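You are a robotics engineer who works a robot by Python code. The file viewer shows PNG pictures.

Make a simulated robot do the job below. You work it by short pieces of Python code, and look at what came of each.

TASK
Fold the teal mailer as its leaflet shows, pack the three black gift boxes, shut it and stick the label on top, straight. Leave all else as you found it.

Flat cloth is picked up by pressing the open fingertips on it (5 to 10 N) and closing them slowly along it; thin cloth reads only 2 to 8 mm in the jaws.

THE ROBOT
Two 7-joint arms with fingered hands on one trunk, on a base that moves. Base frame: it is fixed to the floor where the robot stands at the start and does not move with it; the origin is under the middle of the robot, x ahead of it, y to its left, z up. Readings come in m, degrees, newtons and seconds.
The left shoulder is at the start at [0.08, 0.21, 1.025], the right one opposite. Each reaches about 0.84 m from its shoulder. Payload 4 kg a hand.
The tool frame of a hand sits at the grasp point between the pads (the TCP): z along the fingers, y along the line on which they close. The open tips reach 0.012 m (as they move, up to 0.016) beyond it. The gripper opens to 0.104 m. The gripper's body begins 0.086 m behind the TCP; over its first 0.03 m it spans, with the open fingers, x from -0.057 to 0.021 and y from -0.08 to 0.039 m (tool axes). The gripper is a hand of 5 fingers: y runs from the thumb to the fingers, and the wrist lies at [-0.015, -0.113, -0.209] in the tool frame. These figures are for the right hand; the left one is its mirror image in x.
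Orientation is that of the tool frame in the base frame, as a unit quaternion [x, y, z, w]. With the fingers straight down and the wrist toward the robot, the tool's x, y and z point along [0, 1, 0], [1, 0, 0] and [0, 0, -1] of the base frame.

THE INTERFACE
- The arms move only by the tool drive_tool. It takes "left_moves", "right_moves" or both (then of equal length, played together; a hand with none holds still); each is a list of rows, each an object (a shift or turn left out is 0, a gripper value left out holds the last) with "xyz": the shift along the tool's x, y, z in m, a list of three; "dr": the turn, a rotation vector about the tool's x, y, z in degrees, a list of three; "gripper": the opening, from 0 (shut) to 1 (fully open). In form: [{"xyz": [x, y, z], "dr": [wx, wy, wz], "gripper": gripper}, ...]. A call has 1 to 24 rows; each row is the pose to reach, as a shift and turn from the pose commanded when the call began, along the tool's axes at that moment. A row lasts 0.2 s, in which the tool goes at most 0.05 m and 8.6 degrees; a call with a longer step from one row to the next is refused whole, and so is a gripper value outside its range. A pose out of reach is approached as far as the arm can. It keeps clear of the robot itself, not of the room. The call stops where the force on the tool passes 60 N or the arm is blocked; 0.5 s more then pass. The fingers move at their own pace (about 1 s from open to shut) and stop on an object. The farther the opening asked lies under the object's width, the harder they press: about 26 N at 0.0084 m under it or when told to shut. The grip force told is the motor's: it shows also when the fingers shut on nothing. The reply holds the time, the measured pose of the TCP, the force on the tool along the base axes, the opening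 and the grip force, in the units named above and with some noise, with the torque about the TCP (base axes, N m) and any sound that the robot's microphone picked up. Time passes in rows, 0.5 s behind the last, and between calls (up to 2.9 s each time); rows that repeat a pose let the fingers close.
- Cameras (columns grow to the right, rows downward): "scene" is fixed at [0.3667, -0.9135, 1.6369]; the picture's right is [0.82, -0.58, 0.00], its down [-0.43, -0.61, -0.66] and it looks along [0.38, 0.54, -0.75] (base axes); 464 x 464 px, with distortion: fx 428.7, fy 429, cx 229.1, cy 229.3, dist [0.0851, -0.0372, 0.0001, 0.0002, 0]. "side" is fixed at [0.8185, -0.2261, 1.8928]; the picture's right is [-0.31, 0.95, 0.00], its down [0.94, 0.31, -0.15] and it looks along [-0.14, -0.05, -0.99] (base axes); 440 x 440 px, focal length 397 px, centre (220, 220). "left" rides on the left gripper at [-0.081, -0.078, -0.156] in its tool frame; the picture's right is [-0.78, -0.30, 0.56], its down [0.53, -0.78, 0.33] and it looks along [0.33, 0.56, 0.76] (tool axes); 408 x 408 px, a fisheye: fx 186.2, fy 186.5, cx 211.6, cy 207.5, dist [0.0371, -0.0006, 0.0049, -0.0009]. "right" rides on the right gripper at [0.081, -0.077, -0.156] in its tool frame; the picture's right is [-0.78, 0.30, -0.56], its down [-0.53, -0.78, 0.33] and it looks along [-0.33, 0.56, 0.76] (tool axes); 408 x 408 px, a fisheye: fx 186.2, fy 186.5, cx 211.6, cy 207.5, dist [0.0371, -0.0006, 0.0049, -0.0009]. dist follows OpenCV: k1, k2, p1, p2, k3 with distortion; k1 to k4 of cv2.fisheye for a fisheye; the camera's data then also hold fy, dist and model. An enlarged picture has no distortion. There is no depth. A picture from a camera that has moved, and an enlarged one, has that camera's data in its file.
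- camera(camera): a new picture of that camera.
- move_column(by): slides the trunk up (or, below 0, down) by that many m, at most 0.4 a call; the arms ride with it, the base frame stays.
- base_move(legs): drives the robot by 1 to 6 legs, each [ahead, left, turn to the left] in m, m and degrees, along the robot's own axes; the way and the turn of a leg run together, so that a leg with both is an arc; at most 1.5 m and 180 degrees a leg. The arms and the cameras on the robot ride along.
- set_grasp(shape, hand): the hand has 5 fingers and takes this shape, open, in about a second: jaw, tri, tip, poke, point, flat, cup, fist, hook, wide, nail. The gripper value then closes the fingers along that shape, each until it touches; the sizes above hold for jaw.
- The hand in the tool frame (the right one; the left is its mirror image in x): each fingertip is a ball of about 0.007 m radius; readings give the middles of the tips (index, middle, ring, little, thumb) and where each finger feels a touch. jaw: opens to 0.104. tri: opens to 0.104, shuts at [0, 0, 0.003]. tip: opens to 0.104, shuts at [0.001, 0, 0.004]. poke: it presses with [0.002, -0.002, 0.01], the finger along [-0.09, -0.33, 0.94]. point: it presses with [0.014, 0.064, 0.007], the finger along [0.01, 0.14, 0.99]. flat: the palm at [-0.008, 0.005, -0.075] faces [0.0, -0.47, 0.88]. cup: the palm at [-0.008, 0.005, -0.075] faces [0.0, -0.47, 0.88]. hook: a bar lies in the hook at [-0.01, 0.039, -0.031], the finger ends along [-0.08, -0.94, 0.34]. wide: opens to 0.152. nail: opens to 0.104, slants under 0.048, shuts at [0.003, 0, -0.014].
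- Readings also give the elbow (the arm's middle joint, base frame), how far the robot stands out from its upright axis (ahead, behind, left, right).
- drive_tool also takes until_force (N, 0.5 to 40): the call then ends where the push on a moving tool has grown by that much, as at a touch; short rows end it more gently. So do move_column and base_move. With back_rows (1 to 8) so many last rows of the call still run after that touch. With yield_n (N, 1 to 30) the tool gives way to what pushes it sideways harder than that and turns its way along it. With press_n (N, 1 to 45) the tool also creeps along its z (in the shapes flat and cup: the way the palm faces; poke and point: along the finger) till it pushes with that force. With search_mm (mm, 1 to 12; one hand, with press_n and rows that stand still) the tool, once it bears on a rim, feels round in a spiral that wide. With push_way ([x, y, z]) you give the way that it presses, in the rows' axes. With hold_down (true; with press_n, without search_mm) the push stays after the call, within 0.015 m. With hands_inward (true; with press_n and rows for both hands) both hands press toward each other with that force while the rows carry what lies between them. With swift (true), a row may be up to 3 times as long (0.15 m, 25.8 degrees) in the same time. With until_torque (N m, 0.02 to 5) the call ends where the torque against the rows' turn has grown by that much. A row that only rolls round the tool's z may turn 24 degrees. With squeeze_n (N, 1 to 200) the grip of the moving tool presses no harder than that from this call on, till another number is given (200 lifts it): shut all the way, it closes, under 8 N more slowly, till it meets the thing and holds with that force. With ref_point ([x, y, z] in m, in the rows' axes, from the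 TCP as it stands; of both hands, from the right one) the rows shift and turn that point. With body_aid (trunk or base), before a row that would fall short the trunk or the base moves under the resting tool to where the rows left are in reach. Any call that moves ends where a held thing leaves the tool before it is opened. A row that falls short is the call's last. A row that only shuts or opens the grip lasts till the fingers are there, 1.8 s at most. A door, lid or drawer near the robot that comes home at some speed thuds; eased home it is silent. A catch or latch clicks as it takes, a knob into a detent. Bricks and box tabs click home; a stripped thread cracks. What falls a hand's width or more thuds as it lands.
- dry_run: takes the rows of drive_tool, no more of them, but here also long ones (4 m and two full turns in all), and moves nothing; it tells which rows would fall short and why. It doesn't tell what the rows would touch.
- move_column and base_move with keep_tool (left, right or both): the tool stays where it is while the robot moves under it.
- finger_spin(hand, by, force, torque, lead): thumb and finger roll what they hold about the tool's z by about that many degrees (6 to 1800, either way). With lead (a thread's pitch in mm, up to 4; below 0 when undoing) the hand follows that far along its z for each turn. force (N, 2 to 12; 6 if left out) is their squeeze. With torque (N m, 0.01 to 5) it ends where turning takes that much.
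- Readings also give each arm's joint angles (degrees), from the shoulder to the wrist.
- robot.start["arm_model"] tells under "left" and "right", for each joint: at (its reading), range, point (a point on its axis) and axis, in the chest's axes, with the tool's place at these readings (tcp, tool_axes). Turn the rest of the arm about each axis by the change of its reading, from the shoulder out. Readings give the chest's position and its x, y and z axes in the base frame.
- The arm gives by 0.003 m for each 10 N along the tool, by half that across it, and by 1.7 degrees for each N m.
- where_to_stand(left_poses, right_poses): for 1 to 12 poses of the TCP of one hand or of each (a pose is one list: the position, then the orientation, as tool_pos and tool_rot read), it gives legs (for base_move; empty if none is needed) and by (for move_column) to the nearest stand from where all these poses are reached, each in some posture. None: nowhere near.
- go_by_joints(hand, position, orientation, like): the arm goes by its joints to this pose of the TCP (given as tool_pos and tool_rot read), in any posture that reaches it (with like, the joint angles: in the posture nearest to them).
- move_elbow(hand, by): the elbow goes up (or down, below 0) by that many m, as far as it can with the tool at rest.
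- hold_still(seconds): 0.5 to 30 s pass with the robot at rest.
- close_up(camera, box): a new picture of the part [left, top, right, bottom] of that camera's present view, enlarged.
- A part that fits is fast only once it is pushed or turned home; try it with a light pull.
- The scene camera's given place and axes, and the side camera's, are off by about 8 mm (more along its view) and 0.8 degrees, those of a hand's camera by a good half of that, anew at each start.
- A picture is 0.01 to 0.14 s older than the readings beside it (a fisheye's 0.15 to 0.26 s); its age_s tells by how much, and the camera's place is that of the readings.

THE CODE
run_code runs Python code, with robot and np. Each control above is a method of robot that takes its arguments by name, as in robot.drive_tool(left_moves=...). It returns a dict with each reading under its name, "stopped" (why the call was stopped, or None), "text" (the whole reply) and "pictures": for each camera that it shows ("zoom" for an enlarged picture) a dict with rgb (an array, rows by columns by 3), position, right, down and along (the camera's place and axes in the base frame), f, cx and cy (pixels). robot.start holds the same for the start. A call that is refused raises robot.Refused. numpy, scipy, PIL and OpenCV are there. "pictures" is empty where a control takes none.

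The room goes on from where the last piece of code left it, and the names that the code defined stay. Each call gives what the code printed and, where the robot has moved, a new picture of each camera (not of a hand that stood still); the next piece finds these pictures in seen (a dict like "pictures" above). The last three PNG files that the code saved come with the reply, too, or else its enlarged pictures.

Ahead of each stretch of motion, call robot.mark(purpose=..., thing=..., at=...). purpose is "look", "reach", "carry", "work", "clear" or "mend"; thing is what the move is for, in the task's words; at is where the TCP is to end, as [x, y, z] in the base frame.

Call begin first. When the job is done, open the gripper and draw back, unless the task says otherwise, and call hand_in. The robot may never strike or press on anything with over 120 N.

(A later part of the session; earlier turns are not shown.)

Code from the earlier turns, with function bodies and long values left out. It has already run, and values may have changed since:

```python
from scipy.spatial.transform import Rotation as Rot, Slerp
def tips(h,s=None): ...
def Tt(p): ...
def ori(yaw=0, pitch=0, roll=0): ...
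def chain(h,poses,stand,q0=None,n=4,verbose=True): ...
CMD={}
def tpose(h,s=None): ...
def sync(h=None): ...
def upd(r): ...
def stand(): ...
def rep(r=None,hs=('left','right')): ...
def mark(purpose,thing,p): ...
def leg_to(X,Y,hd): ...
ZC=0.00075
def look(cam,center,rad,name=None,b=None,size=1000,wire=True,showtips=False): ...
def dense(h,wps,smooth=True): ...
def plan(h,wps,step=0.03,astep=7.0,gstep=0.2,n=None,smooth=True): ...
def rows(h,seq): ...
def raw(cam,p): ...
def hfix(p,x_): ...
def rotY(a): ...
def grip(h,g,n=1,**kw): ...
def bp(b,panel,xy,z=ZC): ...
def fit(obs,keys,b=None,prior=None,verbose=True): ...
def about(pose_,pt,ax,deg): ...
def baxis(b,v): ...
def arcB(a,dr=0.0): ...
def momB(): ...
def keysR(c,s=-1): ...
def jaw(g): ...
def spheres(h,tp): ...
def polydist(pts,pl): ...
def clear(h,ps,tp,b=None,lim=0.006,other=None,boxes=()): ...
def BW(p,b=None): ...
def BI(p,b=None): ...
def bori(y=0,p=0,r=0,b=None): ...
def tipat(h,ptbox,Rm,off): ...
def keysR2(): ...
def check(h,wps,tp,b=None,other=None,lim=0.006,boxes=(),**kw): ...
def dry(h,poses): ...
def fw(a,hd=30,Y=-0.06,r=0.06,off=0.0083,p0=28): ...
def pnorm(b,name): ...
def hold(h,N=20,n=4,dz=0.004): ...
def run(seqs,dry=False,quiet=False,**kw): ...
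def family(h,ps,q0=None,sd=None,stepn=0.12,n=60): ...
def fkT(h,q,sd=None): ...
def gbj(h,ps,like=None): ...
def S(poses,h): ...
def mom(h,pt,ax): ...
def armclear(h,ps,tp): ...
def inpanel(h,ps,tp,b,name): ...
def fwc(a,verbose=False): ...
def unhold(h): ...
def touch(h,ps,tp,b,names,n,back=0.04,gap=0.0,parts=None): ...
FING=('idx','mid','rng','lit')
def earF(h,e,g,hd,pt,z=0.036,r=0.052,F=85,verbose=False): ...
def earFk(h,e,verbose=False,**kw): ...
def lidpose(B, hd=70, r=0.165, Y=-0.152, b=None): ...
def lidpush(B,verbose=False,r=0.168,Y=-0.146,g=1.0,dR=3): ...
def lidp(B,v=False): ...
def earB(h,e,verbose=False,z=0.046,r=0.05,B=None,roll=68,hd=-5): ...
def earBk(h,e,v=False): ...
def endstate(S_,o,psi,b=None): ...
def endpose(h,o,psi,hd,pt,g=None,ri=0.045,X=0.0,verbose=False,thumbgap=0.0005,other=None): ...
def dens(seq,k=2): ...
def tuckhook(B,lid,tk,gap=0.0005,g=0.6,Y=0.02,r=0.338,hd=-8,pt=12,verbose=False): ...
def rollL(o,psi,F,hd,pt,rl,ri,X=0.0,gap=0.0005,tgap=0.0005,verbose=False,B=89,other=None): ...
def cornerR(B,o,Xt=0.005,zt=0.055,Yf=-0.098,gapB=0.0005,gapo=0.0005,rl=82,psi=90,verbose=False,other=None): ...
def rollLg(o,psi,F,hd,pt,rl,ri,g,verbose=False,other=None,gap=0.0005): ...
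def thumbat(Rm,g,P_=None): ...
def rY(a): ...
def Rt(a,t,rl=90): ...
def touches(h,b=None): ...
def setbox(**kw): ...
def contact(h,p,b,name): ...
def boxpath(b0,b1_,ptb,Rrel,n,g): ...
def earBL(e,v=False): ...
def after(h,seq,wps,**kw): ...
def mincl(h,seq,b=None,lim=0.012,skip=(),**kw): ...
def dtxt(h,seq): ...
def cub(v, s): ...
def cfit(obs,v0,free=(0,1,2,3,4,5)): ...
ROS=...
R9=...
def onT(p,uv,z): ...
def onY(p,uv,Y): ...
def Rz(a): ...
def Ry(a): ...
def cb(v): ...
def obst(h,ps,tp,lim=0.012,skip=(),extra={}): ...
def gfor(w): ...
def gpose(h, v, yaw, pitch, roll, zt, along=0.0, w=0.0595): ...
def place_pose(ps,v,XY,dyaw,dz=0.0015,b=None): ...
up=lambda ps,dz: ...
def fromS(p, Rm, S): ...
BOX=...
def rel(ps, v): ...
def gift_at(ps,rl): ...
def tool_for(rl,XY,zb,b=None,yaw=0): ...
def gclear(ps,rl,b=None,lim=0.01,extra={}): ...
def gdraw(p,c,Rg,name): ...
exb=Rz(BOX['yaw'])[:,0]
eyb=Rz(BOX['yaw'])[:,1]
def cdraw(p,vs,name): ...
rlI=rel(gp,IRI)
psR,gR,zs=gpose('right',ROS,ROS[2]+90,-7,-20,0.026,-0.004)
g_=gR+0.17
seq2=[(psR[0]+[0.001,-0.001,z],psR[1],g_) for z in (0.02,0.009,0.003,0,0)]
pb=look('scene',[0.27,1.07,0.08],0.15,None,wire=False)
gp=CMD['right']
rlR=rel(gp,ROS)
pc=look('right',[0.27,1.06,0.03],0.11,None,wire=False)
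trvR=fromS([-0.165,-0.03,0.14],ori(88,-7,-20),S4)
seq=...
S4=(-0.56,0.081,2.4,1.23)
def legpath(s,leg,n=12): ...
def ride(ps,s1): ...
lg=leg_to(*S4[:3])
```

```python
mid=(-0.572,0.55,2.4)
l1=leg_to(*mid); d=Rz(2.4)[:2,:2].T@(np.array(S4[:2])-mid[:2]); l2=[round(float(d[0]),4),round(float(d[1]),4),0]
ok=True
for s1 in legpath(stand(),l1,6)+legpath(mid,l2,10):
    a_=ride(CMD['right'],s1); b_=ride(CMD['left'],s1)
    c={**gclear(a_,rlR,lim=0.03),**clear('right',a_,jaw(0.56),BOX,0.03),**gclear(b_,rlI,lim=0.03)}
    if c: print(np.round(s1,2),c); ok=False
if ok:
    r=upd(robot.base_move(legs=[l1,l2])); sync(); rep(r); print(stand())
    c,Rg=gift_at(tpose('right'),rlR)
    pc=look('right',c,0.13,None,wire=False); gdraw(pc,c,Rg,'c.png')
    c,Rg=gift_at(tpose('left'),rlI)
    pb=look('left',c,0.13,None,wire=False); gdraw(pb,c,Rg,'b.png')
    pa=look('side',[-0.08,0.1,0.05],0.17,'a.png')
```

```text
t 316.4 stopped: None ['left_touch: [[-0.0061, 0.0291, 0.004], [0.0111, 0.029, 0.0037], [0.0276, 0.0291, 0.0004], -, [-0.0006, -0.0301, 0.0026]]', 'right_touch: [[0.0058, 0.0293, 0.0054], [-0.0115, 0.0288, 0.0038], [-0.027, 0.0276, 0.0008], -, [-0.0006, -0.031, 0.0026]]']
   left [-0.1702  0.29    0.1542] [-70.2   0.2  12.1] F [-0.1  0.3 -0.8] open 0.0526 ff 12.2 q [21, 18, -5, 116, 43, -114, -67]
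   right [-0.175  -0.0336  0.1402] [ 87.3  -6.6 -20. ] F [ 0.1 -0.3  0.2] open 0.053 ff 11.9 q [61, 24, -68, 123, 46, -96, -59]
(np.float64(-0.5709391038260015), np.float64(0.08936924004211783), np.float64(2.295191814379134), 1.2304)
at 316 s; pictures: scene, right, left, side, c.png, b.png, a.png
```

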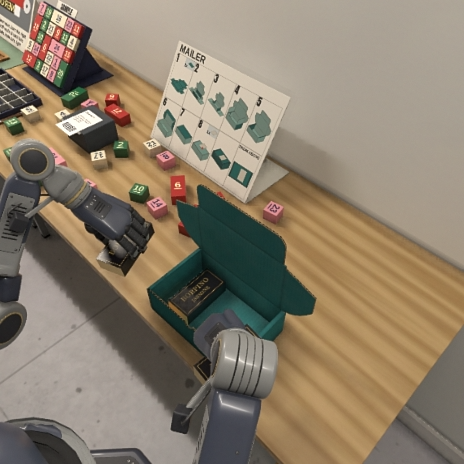

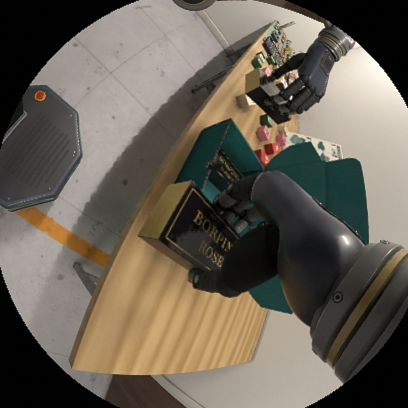

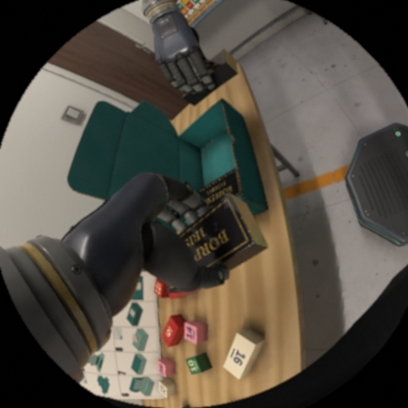

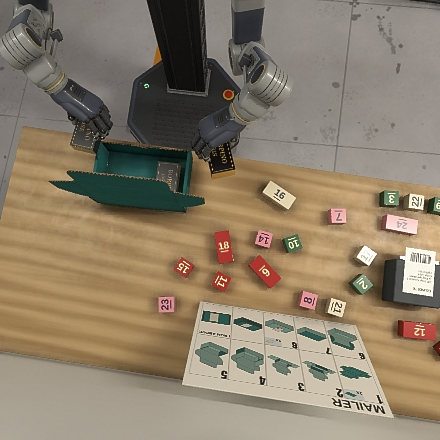

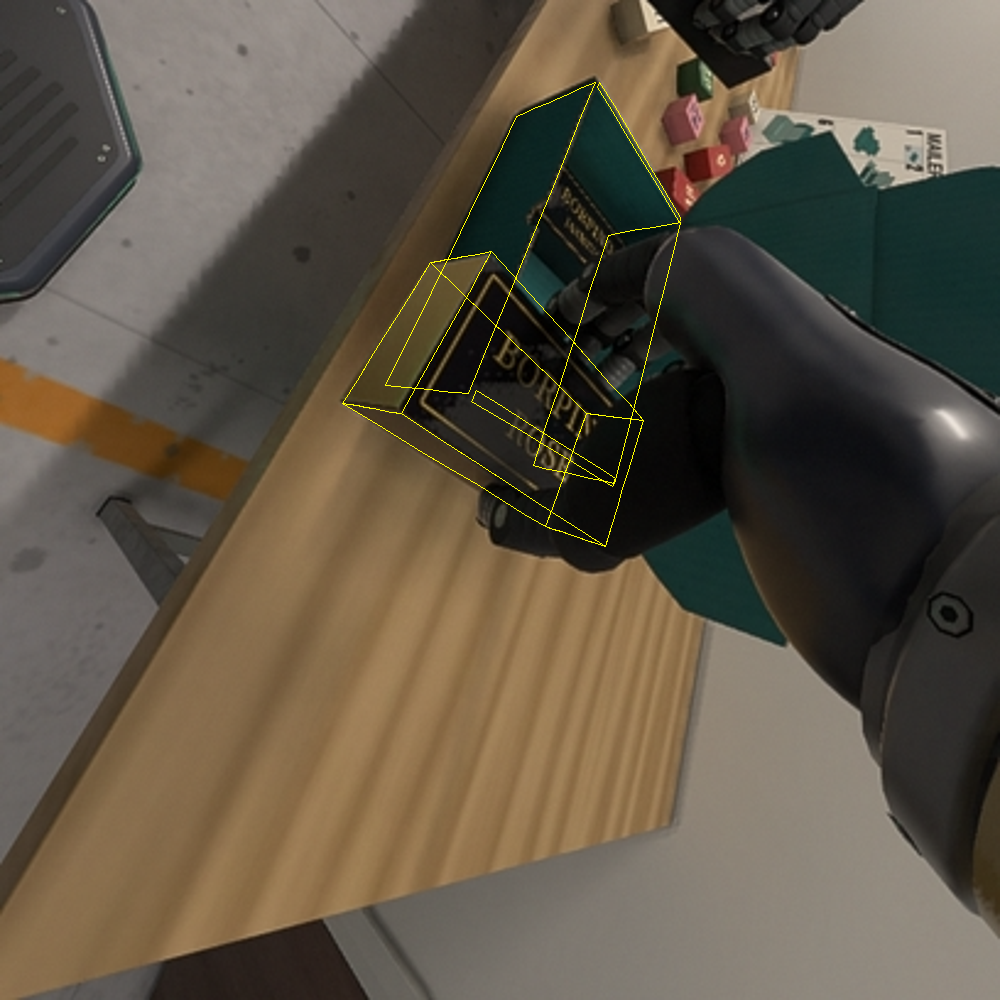

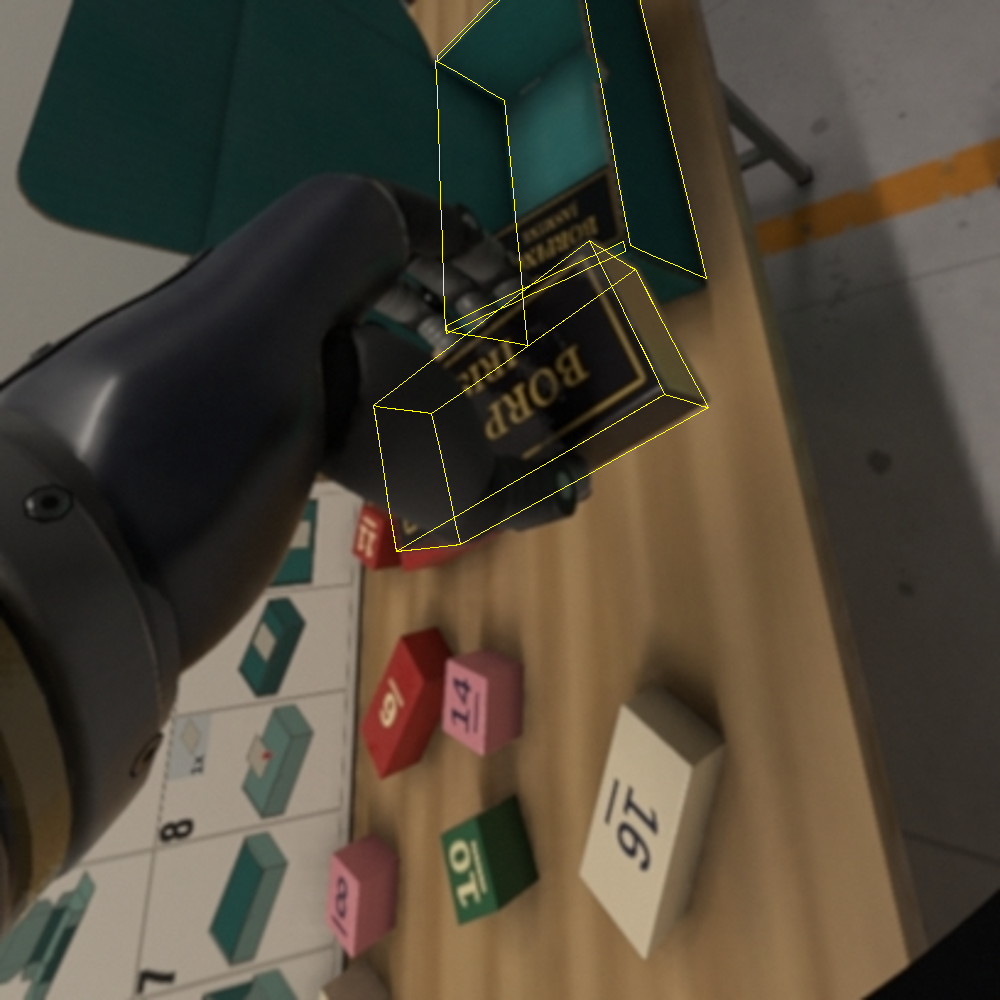

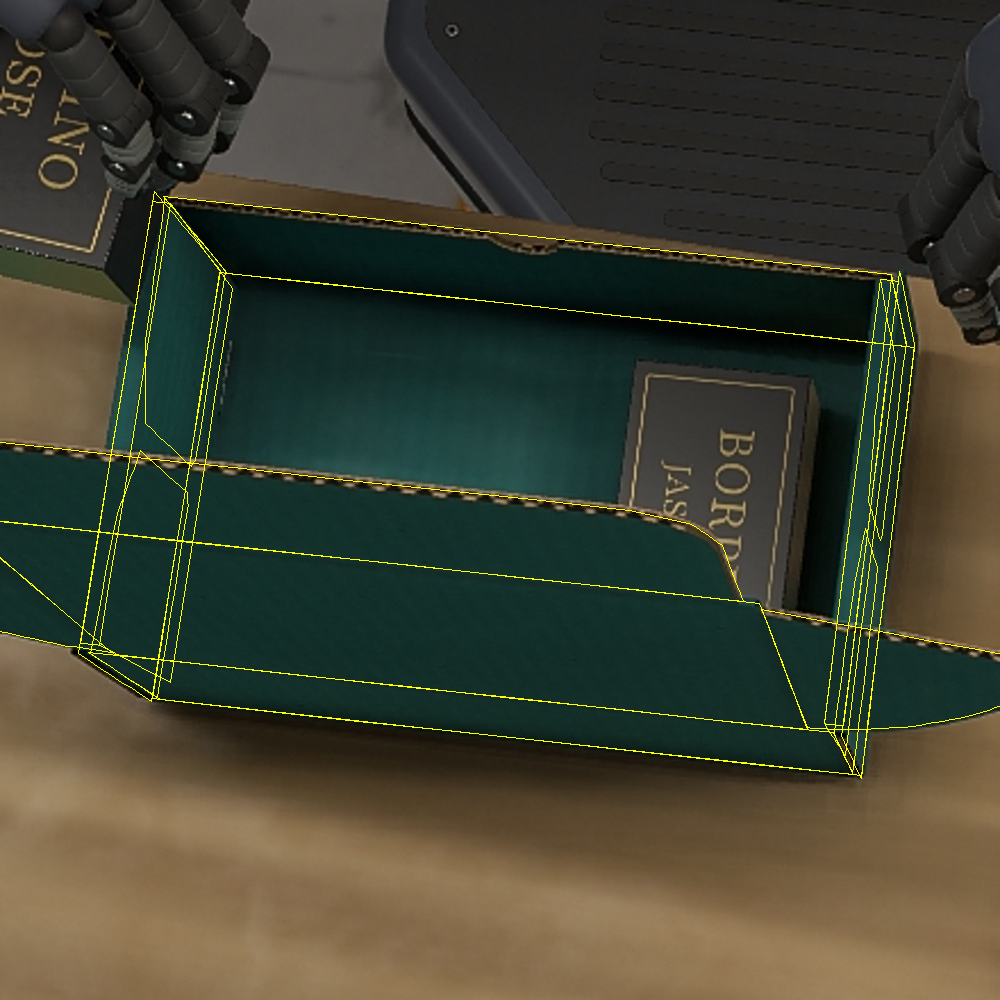

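```python
for uv in [(637,360),(814,377),(618,505)]: print('JAS corner',np.round(BI(onT(pa,uv,0.0349)),4))
THB=['thb']; print(FING)
def lidR(b): # rotation of the lid about its hinge, in T
    return Rot.from_rotvec(-np.radians(b['lid'])*Rz(b['yaw'])[:,1]).as_matrix()
def dust(h,phi,theta=68,a=0.088,r=0.052,g=None,b0=None,pitch=0,gap=0.0003,fgap=0.007,verbose=False):
    s=1 if h=='left' else -1; S_='dL' if s>0 else 'dR'; b=dict(b0 or BOX); b[S_]=phi; mir=np.array([-s,1,1])
    Rm=lidR(b)@Rz(b['yaw'])@Rz(-s*pitch)@ori(0,0,-s*theta); n=pnorm(b,S_)
    P_=bp(b,S_,(0.1545+a,s*(0.1115+r)))-n*0.0085
    def mk(g):
        tp=jaw(g); ps,info=touch(h,(P_-Rm@(tp[4]*mir),Rm),tp,b,[S_],n,back=0.03,gap=gap,parts=THB); return ps,info,tp
    if g is None:
        lo,hi=0,1
        for _ in range(12):
            g=(lo+hi)/2; ps,info,tp=mk(g); d=(ZC-inpanel(h,ps,tp,b,'lid')[:3,2]).min()-0.0083
            if d>fgap: hi=g
            else: lo=g
    ps,info,tp=mk(g)
    if verbose: print(phi,'g %.2f'%g,info,'TCP',np.round(BI(ps[0]),3),'thumb',np.round(inpanel(h,ps,tp,b,S_)[4,:2]-[0.1545,s*0.1115],3),{k_:v for k_,v in clear(h,ps,tp,b,lim=0.006).items() if not k_.endswith(S_) or k_[:3]!='thb'})
    return (ps[0],ps[1],float(g))
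print(np.round(pnorm(BOX,'dR'),2))
for th in (60,70,80):
    print('theta',th)
    for phi in (0,30,60,90,120,150,172): dust('right',phi,th,g=(0.66 if phi<=90 else None),verbose=True)
```

```text
JAS corner [-0.0512  0.0331  0.0349]
JAS corner [-0.0519  0.0933  0.0349]
JAS corner [-0.0005  0.0335  0.0349]
('idx', 'mid', 'rng', 'lit')
[-1.   -0.05 -0.05]
theta 60
0 g 0.66 ('thb2', 'dR', -5) TCP [ 0.128 -0.166  0.17 ] thumb [ 0.088 -0.052] {}
30 g 0.66 ('thbT', 'dR', 0) TCP [ 0.096 -0.163  0.169] thumb [ 0.088 -0.052] {}
60 g 0.66 ('thbT', 'dR', 0) TCP [ 0.074 -0.147  0.168] thumb [ 0.088 -0.052] {}
90 g 0.66 ('thbT', 'dR', 0) TCP [ 0.063 -0.122  0.167] thumb [ 0.088 -0.052] {}
120 g 0.48 ('thbT', 'dR', 0) TCP [ 0.056 -0.095  0.167] thumb [ 0.088 -0.052] {}
150 g 0.32 ('thbT', 'dR', 0) TCP [ 0.064 -0.073  0.168] thumb [ 0.088 -0.052] {}
172 g 0.15 ('thbT', 'dR', 0) TCP [ 0.073 -0.064  0.168] thumb [ 0.088 -0.052] {}
theta 70
0 g 0.66 ('thb2', 'dR', -4) TCP [ 0.127 -0.166  0.17 ] thumb [ 0.088 -0.052] {}
30 g 0.66 ('thbT', 'dR', 0) TCP [ 0.096 -0.163  0.169] thumb [ 0.088 -0.052] {}
60 g 0.66 ('thbT', 'dR', 0) TCP [ 0.074 -0.147  0.168] thumb [ 0.088 -0.052] {}
90 g 0.66 ('thbT', 'dR', 0) TCP [ 0.063 -0.122  0.167] thumb [ 0.088 -0.052] {}
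120 g 0.48 ('thbT', 'dR', 0) TCP [ 0.056 -0.095  0.167] thumb [ 0.088 -0.052] {}
150 g 0.32 ('thbT', 'dR', 0) TCP [ 0.064 -0.073  0.167] thumb [ 0.088 -0.052] {}
172 g 0.15 ('thbT', 'dR', 0) TCP [ 0.073 -0.064  0.168] thumb [ 0.088 -0.052] {}
theta 80
0 g 0.66 ('thb2', 'dR', -4) TCP [ 0.127 -0.166  0.17 ] thumb [ 0.088 -0.052] {}
30 g 0.66 ('thbT', 'dR', 0) TCP [ 0.096 -0.163  0.168] thumb [ 0.088 -0.052] {}
60 g 0.66 ('thbT', 'dR', 0) TCP [ 0.074 -0.147  0.167] thumb [ 0.088 -0.052] {}
90 g 0.66 ('thbT', 'dR', 0) TCP [ 0.063 -0.122  0.167] thumb [ 0.088 -0.052] {}
120 g 0.48 ('thbT', 'dR', 0) TCP [ 0.056 -0.095  0.166] thumb [ 0.088 -0.052] {}
150 g 0.32 ('thbT', 'dR', 0) TCP [ 0.064 -0.073  0.167] thumb [ 0.088 -0.052] {}
172 g 0.15 ('thbT', 'dR', 0) TCP [ 0.073 -0.064  0.167] thumb [ 0.088 -0.052] {}
at 316 s; pictures: none, as the robot has not moved
```

```python
YR=-0.065
seq=plan('right',[tool_for(rlR,(-0.025,-0.07),0.102)+(0.4,),tool_for(rlR,(-0.002,-0.059),0.082)+(0.4,),tool_for(rlR,(0.004,-0.059),0.052)+(0.4,),tool_for(rlR,(0.009,-0.063),0.024)+(0.4,)],step=0.022)
seq+=[tool_for(rlR,(0.010,YR),z)+(0.4,) for z in (0.013,0.008,0.007)]
print(len(seq),dtxt('right',seq)); ok=True
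for i,a_ in enumerate(seq):
    c={**clear('right',a_[:2],jaw(0.56),BOX,0.006),**gclear(a_,rlR,lim=0.006)}
    if c: print(i,c); ok&=min(c.values())>=3
if ok:
    r=run({'right':seq}); print(np.round(BI(gift_at(tpose('right'),rlR)[0]),4))
    sync('right')
    r=run({'right':[tool_for(rlR,(0.010,YR),z)+(0.4,) for z in (0.004,0.002,0.0005)]},until_force=2.0)
    print(np.round(BI(gift_at(tpose('right'),rlR)[0]),4))
```

```text
12 every row is in reach
8 {'thb2:iR': 6}
9 {'thb2:iR': 4, 'B': 6}
10 {'thb2:iR': 4, 'B': 6}
11 {'thb2:iR': 4, 'base': 6, 'B': 6}
t 319.2 stopped: None ['left_touch: [[-0.0064, 0.0289, 0.0036], [0.0111, 0.0289, 0.0043], [0.0272, 0.0286, 0.0004], -, [0.0002, -0.0304, 0.0031]]', 'right_touch: [[0.0059, 0.0287, 0.0048], [-0.0112, 0.0287, 0.0039], [-0.027, 0.0282, 0.001], -, [-0.0004, -0.0303, 0.0023]]', "right joints allow a turn about the tool's z of: [250.0, -160.0]"]
   right [-0.0753  0.0349  0.0332] [ 92.4  -7.4 -20. ] F [ 0.7  0.8 -0.4] open 0.053 ff 12.2 q [38, 31, -67, 90, 45, -71, -65]
[ 0.0111 -0.067   0.026 ]
t 320.3 stopped: stopped in row 3 (right hand): the force on the tool changed by as much as was asked; the commanded pose now lies on the row's line, as far along as the tool got ['left_touch: [[-0.0069, 0.0291, 0.004], [0.0114, 0.0299, 0.0051], [0.0269, 0.0288, 0.0003], -, [-0.0005, -0.0298, 0.0033]]', 'right_touch: [[0.0061, 0.0294, 0.0049], [-0.0109, 0.0291, 0.0036], [-0.0272, 0.0279, 0.0014], -, [0.0004, -0.0313, 0.0022]]', "right joints allow a turn about the tool's z of: [240.0, -160.0]", "stopped in row 3 (right hand): the force on the tool changed by as much as was asked; the commanded pose now lies on the row's line, as far along as the tool got"]
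   right [-0.0763  0.0369  0.0275] [ 92.6  -6.8 -20.3] F [ 0.4 -0.1  0.3] open 0.053 ff 11.7 q [38, 30, -67, 90, 45, -70, -66]
[ 0.0103 -0.0649  0.0203]
at 320 s; pictures: scene, right, side
```

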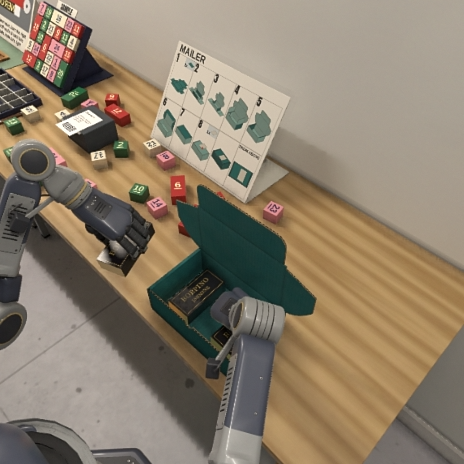

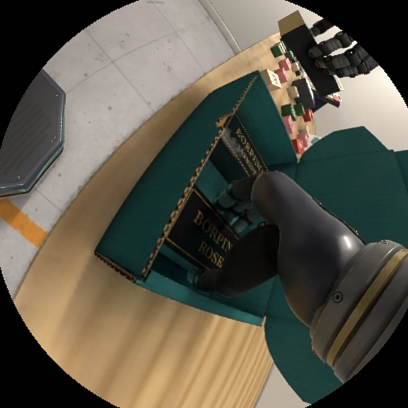

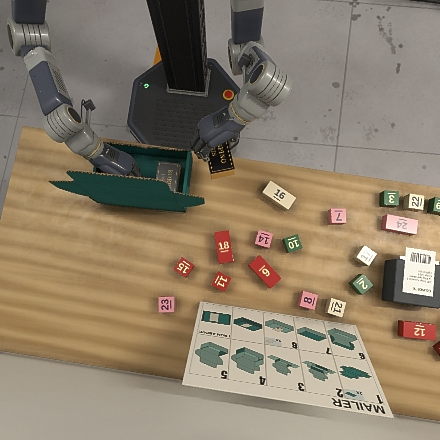

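```python
sync(); pp=CMD['right']; TH=65
d0=dust('right',0,TH,g=0.66)
sR=[(pp[0]+eyb*0.001-[0,0,0.001],pp[1],0.62),(pp[0]+eyb*0.001,pp[1],0.62)]
sl_=Slerp([0,1],Rot.from_matrix([pp[1],d0[1]]))
sR+=after('right',sR,[(pp[0]+eyb*0.0015+[0,0,0.025],pp[1],0.62),(pp[0]+eyb*0.005-exb*0.008+[0,0,0.088],pp[1],0.62),(BW([-0.02,-0.14,0.145]),sl_(0.35).as_matrix(),0.62),(BW([0.01,-0.225,0.16]),sl_(0.75).as_matrix(),0.64),(BW([0.115,-0.222,0.17]),d0[1],0.66),(d0[0]+exb*0.008-eyb*0.004,d0[1],0.66)],step=0.028,astep=7.5)
YI=-0.001
sL=plan('left',[tool_for(rlI,(-0.03,0.10),0.112)+(0.4,),tool_for(rlI,(-0.006,0.012),0.10)+(0.4,),tool_for(rlI,(0.002,YI),0.075)+(0.4,),tool_for(rlI,(0.007,YI),0.05)+(0.4,)],step=0.02)
sL+=[sL[-1]]
print(len(sR),len(sL))
sL=[CMD['left']+(0.4,)]*(len(sR)-len(sL))+sL
print(dtxt('right',sR),dtxt('left',sL))
for i,(a_,l_) in enumerate(zip(sR,sL)):
    c={**clear('right',a_[:2],jaw(a_[2]),BOX,0.008 if i>6 else 0.002,other=('left',l_[:2],jaw(0.56))),**obst('right',a_[:2],jaw(a_[2]),0.02,skip=['table'])}
    c2={**clear('left',l_[:2],jaw(0.56),BOX,0.008),**gclear(l_,rlI,lim=0.008)}
    if c or c2: print(i,c,c2)
sw=[dust('right',ph,TH,g=(0.66 if ph<=90 else None)) for ph in (0,45,90,135,175)]
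bL=dict(BOX,lid=40)
chain('right',[a_[:2] for a_ in sR[::4]]+[a_[:2] for a_ in sw]+[dust('right',175,TH,b0=bL,verbose=True)[:2]],stand());
```

```text
23 14
every row is in reach every row is in reach
175 g 0.13 ('thbT', 'dR', 0) TCP [ 0.02  -0.063  0.148] thumb [ 0.088 -0.052] {'thbT:lid': 5}
right [-0.076  0.038  0.027] q [ 39.  31. -67.  88.  47. -69. -67.] err 0.0000 elbow [-0.37 -0.22  0.17] margin 46
right [-0.084  0.042  0.113] q [ 37.  42. -66.  98.  53. -78. -55.] err 0.0000 elbow [-0.33 -0.24  0.2 ] margin 37
right [-0.099 -0.01   0.139] q [ 52.  40. -63.  99.  69. -80. -45.] err 0.0000 elbow [-0.38 -0.27  0.19] margin 35
right [-0.097 -0.078  0.151] q [ 64.  38. -59.  91.  84. -82. -37.] err 0.0000 elbow [-0.42 -0.28  0.19] margin 33
right [-0.069 -0.124  0.16 ] q [ 66.  38. -53.  79.  92. -80. -23.] err 0.0000 elbow [-0.42 -0.28  0.18] margin 35
right [ 0.037 -0.116  0.17 ] q [ 51.  43. -44.  61.  96. -66.  -4.] err 0.0000 elbow [-0.37 -0.27  0.2 ] margin 49
right [ 0.046 -0.059  0.17 ] q [ 44.  40. -43.  65.  91. -60.   0.] err 0.0000 elbow [-0.36 -0.25  0.19] margin 55
right [ 0.003 -0.052  0.168] q [ 50.  32. -44.  77.  85. -63.   4.] err 0.0000 elbow [-0.4  -0.23  0.17] margin 52
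right [-0.02  -0.019  0.167] q [ 51.  26. -45.  84.  80. -62.   8.] err 0.0000 elbow [-0.42 -0.21  0.15] margin 53
right [-0.025  0.02   0.167] q [ 47.  23. -46.  88.  75. -58.  12.] err 0.0000 elbow [-0.42 -0.2   0.15] margin 57
right [-0.011  0.041  0.168] q [ 42.  25. -46.  85.  74. -54.  14.] err 0.0000 elbow [-0.41 -0.2   0.15] margin 61
right [-0.065  0.039  0.148] q [ 48.   4. -39.  84. 103. -57. -54.] err 0.0000 elbow [-0.49 -0.13  0.13] margin 58
at 320 s; pictures: scene, side
```

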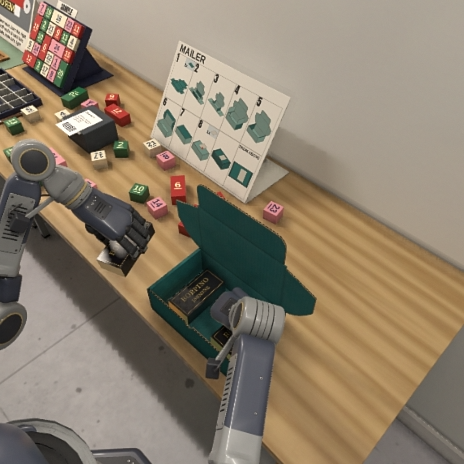

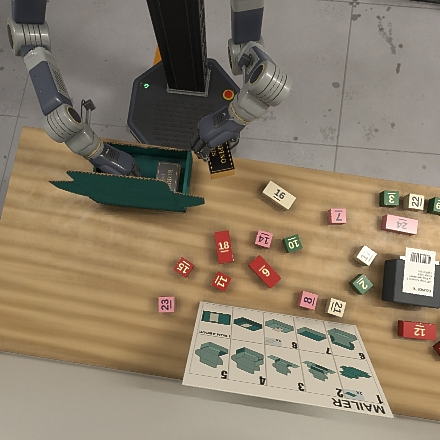

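```python
mark('clear','black gift box ROSE',sR[8][0])
r=run({'right':sR[:9]})
if not r.get('failed'):
    mark('carry','black gift box IRIS',tool_for(rlI,(0.01,YI),0.018)[0])
    r=run({'right':sR[9:],'left':sL[9:]})
c,Rg=gift_at(tpose('left'),rlI); print(np.round(BI(c),4))
pb=look('left',BW([-0.02,0,0.05]),0.13,None,wire=False); gdraw(pb,c,Rg,'b.png')
pa=look('side',BW([-0.02,0,0.05]),0.14,None,wire=False); gdraw(pa,c,Rg,'a.png')
```

```text
t 323.1 stopped: None ['left_touch: [[-0.0071, 0.0289, 0.0035], [0.0105, 0.0288, 0.005], [0.0271, 0.0285, -0.0004], -, [0.0004, -0.03, 0.003]]', "right joints allow a turn about the tool's z of: [120.0, -160.0]"]
   right [-0.1011 -0.008   0.1378] [71.7  7.9 -3.3] F [ 0.8  0.3 -0.8] open 0.0645 ff 0.0 q [44, 32, -51, 101, 61, -87, -47]
t 326.4 stopped: None ['left_touch: [[-0.0068, 0.0295, 0.0043], [0.0116, 0.029, 0.0034], [0.0268, 0.0292, 0.0005], -, [0.0, -0.0293, 0.0027]]', "left joints allow a turn about the tool's z of: [130.0, -250.0]", "right joints allow a turn about the tool's z of: [120.0, -60.0]"]
   right [ 0.0535 -0.0649  0.1704] [ 7.9  5.7 65. ] F [0.4 0.3 0.4] open 0.0678 ff 0.0 q [38, 38, -30, 65, 84, -65, 1]
   left [-0.0976  0.0971  0.0796] [-87.7   0.2   4.1] F [-1.5  0.6 -0.8] open 0.0526 ff 12.1 q [-3, 31, -17, 83, 42, -92, -63]
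[ 0.0069 -0.0018  0.069 ]
at 326 s; pictures: scene, right, left, side, b.png, a.png
```

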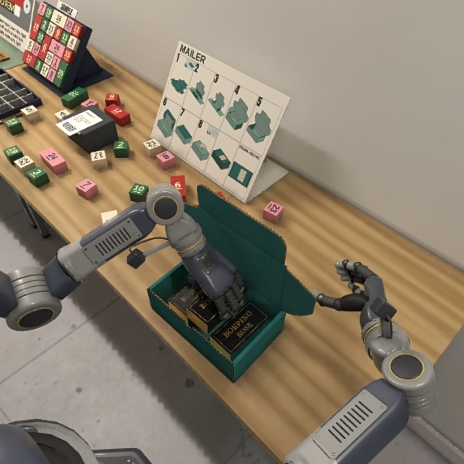

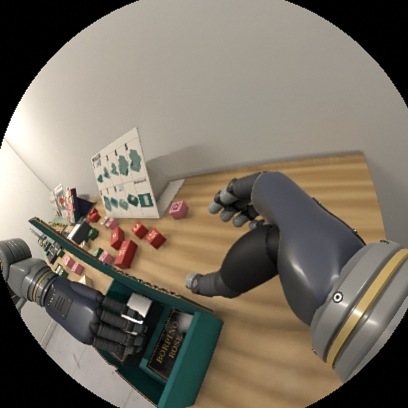

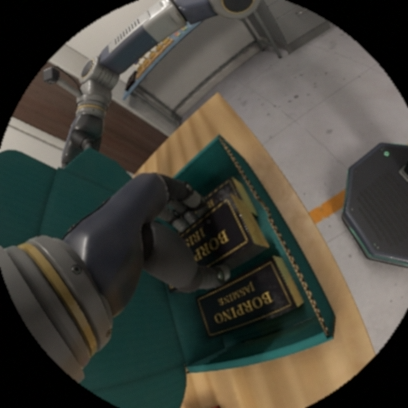

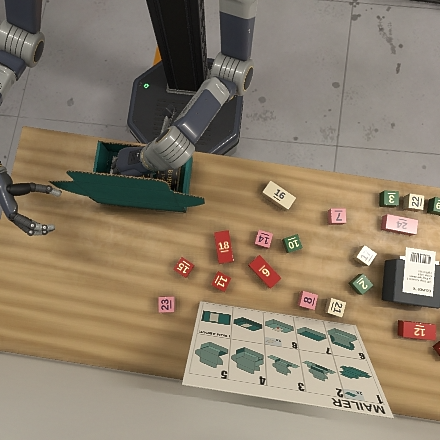

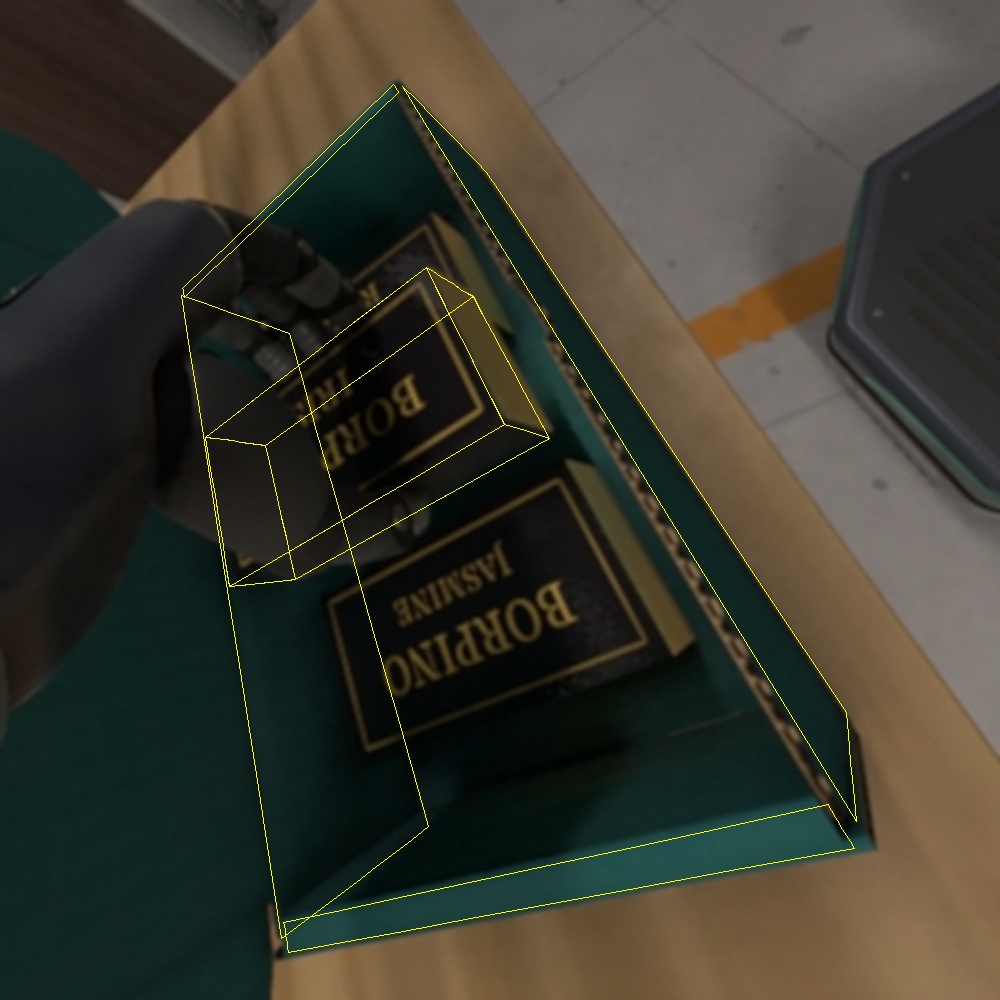

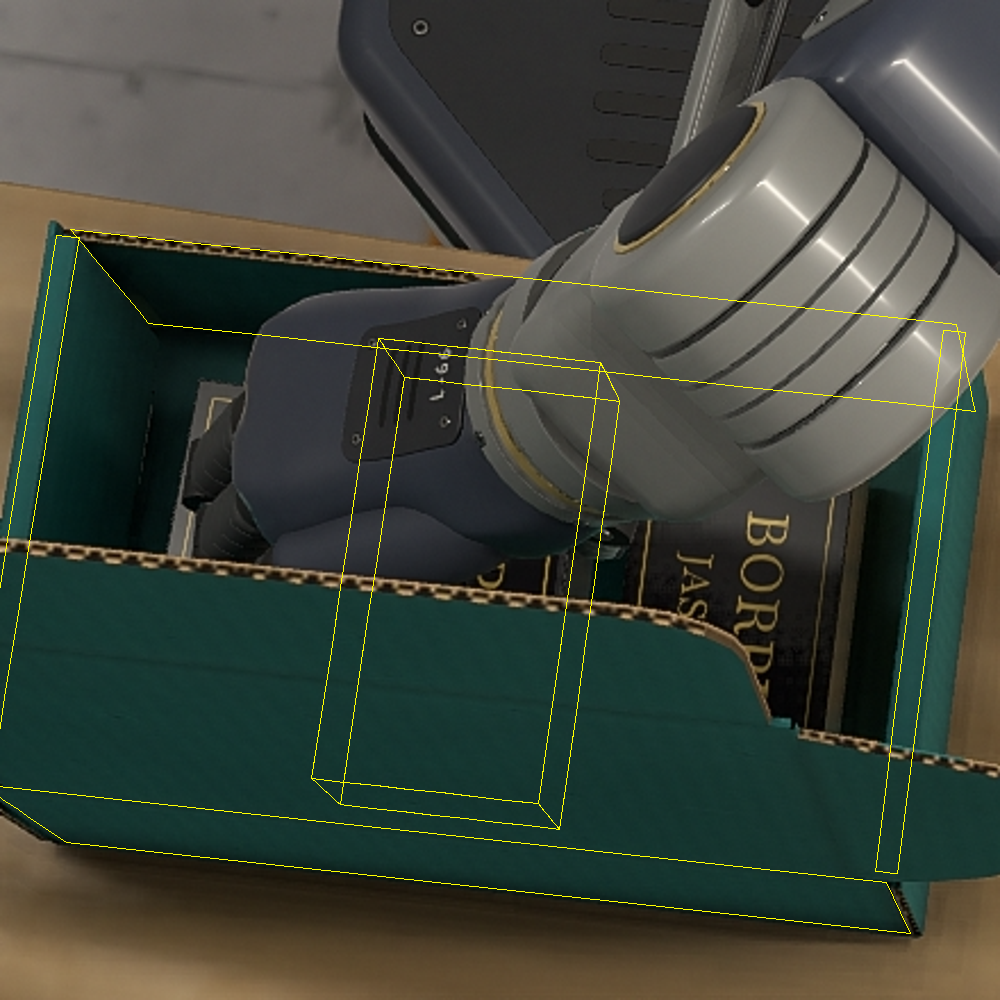

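```python
print('ROSE outer',np.round(BI(onT(pa,(200,381),0.0349)),4),np.round(BI(onT(pa,(167,557),0.0349)),4),np.round(BI(onT(pb,(432,214),0.0349)),4),'JAS inner',np.round(BI(onT(pb,(566,458),0.0349)),4),np.round(BI(onT(pb,(322,595),0.0349)),4))
yr=BI(onT(pa,(200,381),0.0349))[1]+0.0595; YI=(yr+0.0333)/2; print(yr,YI)
if abs(YI)<0.004:
    r=run({'left':[tool_for(rlI,(0.009,YI),z)+(0.4,) for z in (0.040,0.030,0.022,0.016,0.012)]},until_force=2.0)
    c,Rg=gift_at(tpose('left'),rlI); print(np.round(BI(c),4),np.round(BI(Tt(tips('left'))),4))
```

```text
ROSE outer [-0.0511 -0.0921  0.0349] [-0.0002 -0.0936  0.0349] [-0.0497 -0.0917  0.0349] JAS inner [-0.0501  0.0318  0.0349] [0.0708 0.0339 0.0349]
-0.032550817657876 0.0003745911710620019
t 328.5 stopped: stopped in row 5 (left hand): the force on the tool changed by as much as was asked; the commanded pose now lies on the row's line, as far along as the tool got ['left_touch: [[-0.0071, 0.03, 0.0046], [0.0107, 0.029, 0.0043], [0.0274, 0.0283, 0.0011], -, [0.0002, -0.0296, 0.0028]]', "left joints allow a turn about the tool's z of: [130.0, -240.0]", "stopped in row 5 (left hand): the force on the tool changed by as much as was asked; the commanded pose now lies on the row's line, as far along as the tool got"]
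   left [-0.0954  0.0997  0.0473] [-87.7   0.2   4.1] F [-0.6  0.3  0. ] open 0.0527 ff 12.5 q [-3, 28, -17, 79, 42, -88, -67]
[0.0092 0.0008 0.0367] [[-0.0129 -0.0348  0.0418]
 [ 0.0034 -0.0344  0.0433]
 [ 0.0198 -0.0351  0.0483]
 [ 0.0344 -0.032   0.0625]
 [-0.0068  0.0341  0.0445]]
at 329 s; pictures: scene, left, side
```

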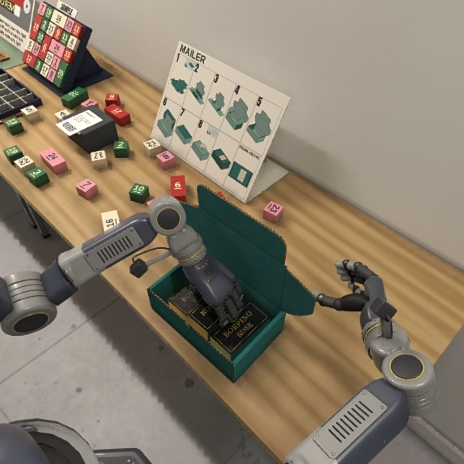

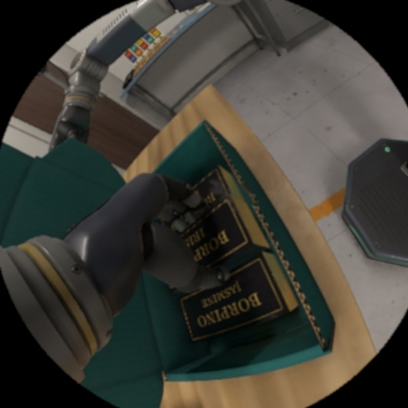

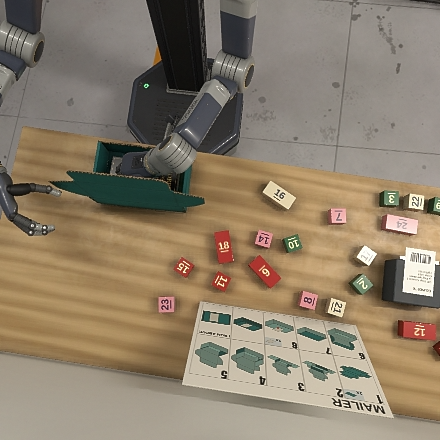

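```python
sync('left'); pl_=CMD['left']
phis=[0,12,25,40,55,70,85,100,115,130,145,158,168]
sw=[dust('right',ph,TH,g=(0.66 if ph<=85 else None)) for ph in phis]
hold=(pl_[0]+eyb*0.012-exb*0.004+[0,0,-0.001],pl_[1])
for nm_,ps in (('here',pl_),('shifted',hold)):
    print(nm_)
    for ph,a_ in zip(phis,sw):
        c={k_:v for k_,v in clear('left',ps,jaw(0.66),dict(BOX,dR=ph),0.015,other=('right',a_[:2],jaw(a_[2]))).items() if not k_.endswith(':lid') and not k_.endswith(':B')}
        if c: print(ph,c)
print([round(a_[2],2) for a_ in sw])
```

```text
here
158 {'OTHER palm/thbT': 36}
168 {'OTHER palm/thbT': 36}
shifted
[0.66, 0.66, 0.66, 0.66, 0.66, 0.66, 0.66, 0.51, 0.49, 0.44, 0.36, 0.27, 0.19]
at 329 s; pictures: none, as the robot has not moved
```

```python
mark('carry','black gift box IRIS',pl_[0])
r=run({'left':[(pl_[0]+[0,0,0.001],pl_[1],0.58),(pl_[0]+[0,0,0.001],pl_[1],0.7),(pl_[0]+[0,0,0.001],pl_[1],0.7)]})
print(r.get('heard'))
mark('work','teal mailer (hold it down)',pl_[0])
r=upd(robot.drive_tool(left_moves=[{'xyz':[0,0,0]}]*5,press_n=18,push_way=[float(v) for v in CMD['left'][1].T@[0,0,-1]],hold_down=True)); rep(r); sync('left')
print(touches('left'))
pb=look('left',BW([-0.0,0,0.035]),0.13,'b.png',wire=False)
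pa=look('scene',BW([0.0,0,0.1]),0.2,'a.png')
```

```text
t 329.8 stopped: None ["left joints allow a turn about the tool's z of: [130.0, -240.0]"]
   left [-0.0963  0.0983  0.0483] [-87.9  -0.3   3.8] F [-0.2 -0.6  0.1] open 0.0728 ff 0.1 q [-3, 29, -17, 79, 41, -89, -66]
None
t 331.4 stopped: None ['left_touch: [[-0.0101, 0.0469, 0.011], -, -, -, [-0.0039, -0.0513, 0.0112]]', "left joints allow a turn about the tool's z of: [130.0, -240.0]"]
   left [-0.095   0.098   0.0463] [-87.5   0.3   4.1] F [-1.9  4.  17.5] open 0.0744 ff 0.2 q [-3, 28, -17, 79, 42, -88, -67]
   right [ 0.0532 -0.0632  0.1728] [ 7.8  5.7 64.9] F [1.  0.1 0.4] open 0.0678 ff 0.1 q [38, 38, -30, 64, 84, -65, 1]
[[-0.0164, -0.0495, 0.0349], None, None, None, [-0.0103, 0.0488, 0.0346]]
at 331 s; pictures: scene, left, side, b.png, a.png
```

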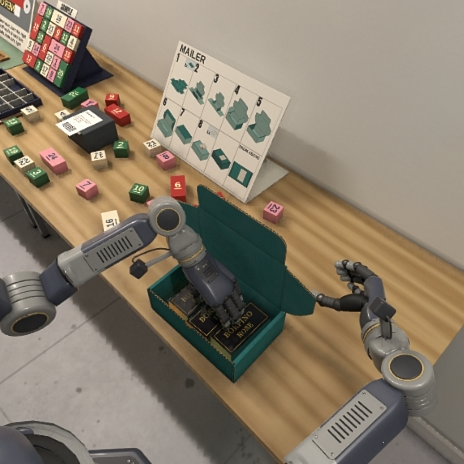

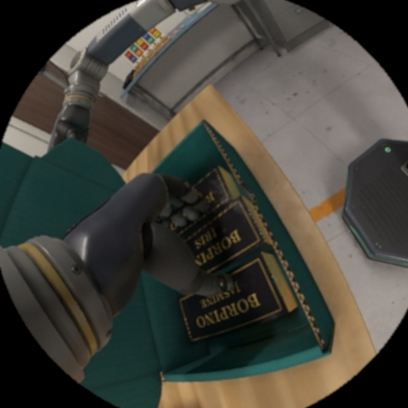

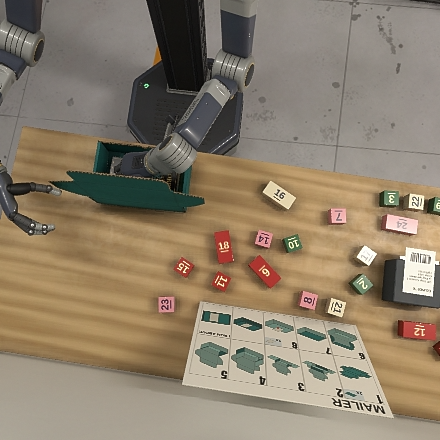

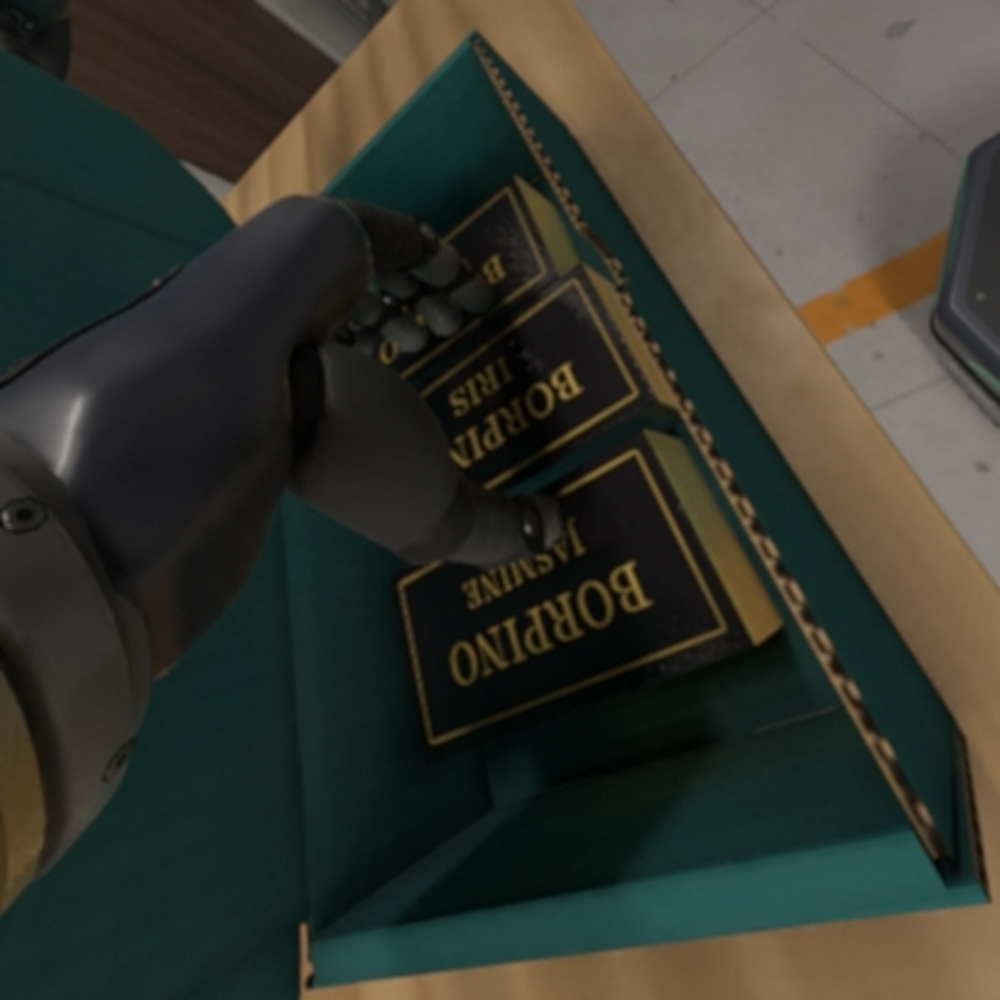

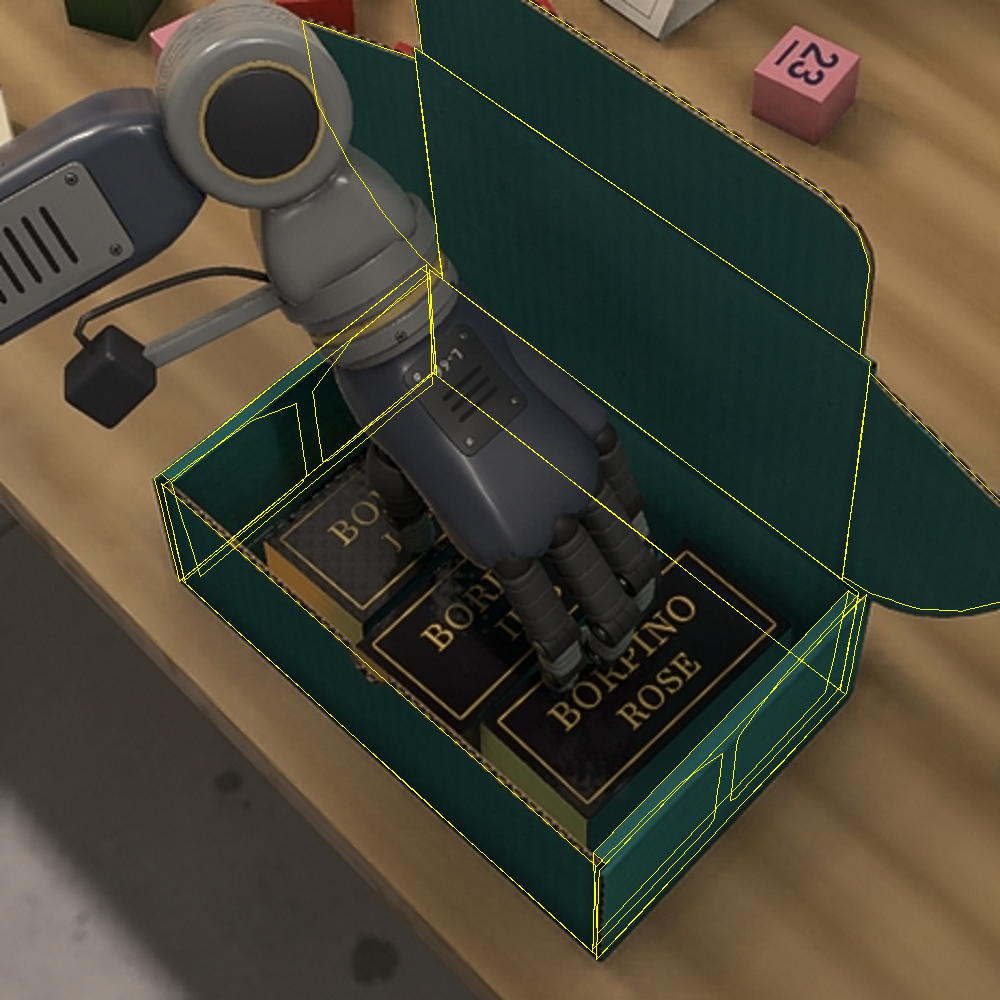

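```python
print('IRIS front',np.round(BI(onT(pa,(356,642),0.0349)),4),np.round(BI(onT(pa,(462,728),0.0349)),4),np.round(BI(onT(pb,(583,263),0.0349)),4),np.round(BI(onT(pb,(655,398),0.0349)),4))
sync('right')
GS={0:.66,10:.66,20:.66,32:.66,45:.66,58:.66,72:.66,86:.66,100:.66}
sw=[dust('right',ph,TH,g=g) for ph,g in GS.items()]
mark('work','right dust flap of the lid',dust('right',175,TH,g=0.1)[0])
r=run({'right':sw})
print(touches('right'))
pa=look('scene',BW([0.05,-0.05,0.16]),0.2,'a.png',b=dict(BOX,dR=100))
pb=look('side',BW([0.05,-0.03,0.16]),0.17,'b.png',b=dict(BOX,dR=100))
```

```text
IRIS front [-0.0577  0.029   0.0349] [-0.0556 -0.0297  0.0349] [-0.0561 -0.0332  0.0349] [-0.0561  0.0247  0.0349]
t 333.7 stopped: None ['left_touch: [[-0.0091, 0.0488, 0.0103], -, -, -, [-0.0032, -0.049, 0.0109]]', 'right_touch: [-, -, -, -, [0.0061, -0.053, 0.0103]]', "right joints allow a turn about the tool's z of: [160.0, -100.0]"]
   right [-0.0228 -0.0095  0.1678] [ 8.3  6.1 65. ] F [-0.2 -2.4  0.6] open 0.0706 ff 0.0 q [42, 21, -33, 87, 74, -65, 8]
[None, None, None, None, [0.0073, -0.1013, 0.1666]]
at 334 s; pictures: scene, right, side, a.png, b.png
```

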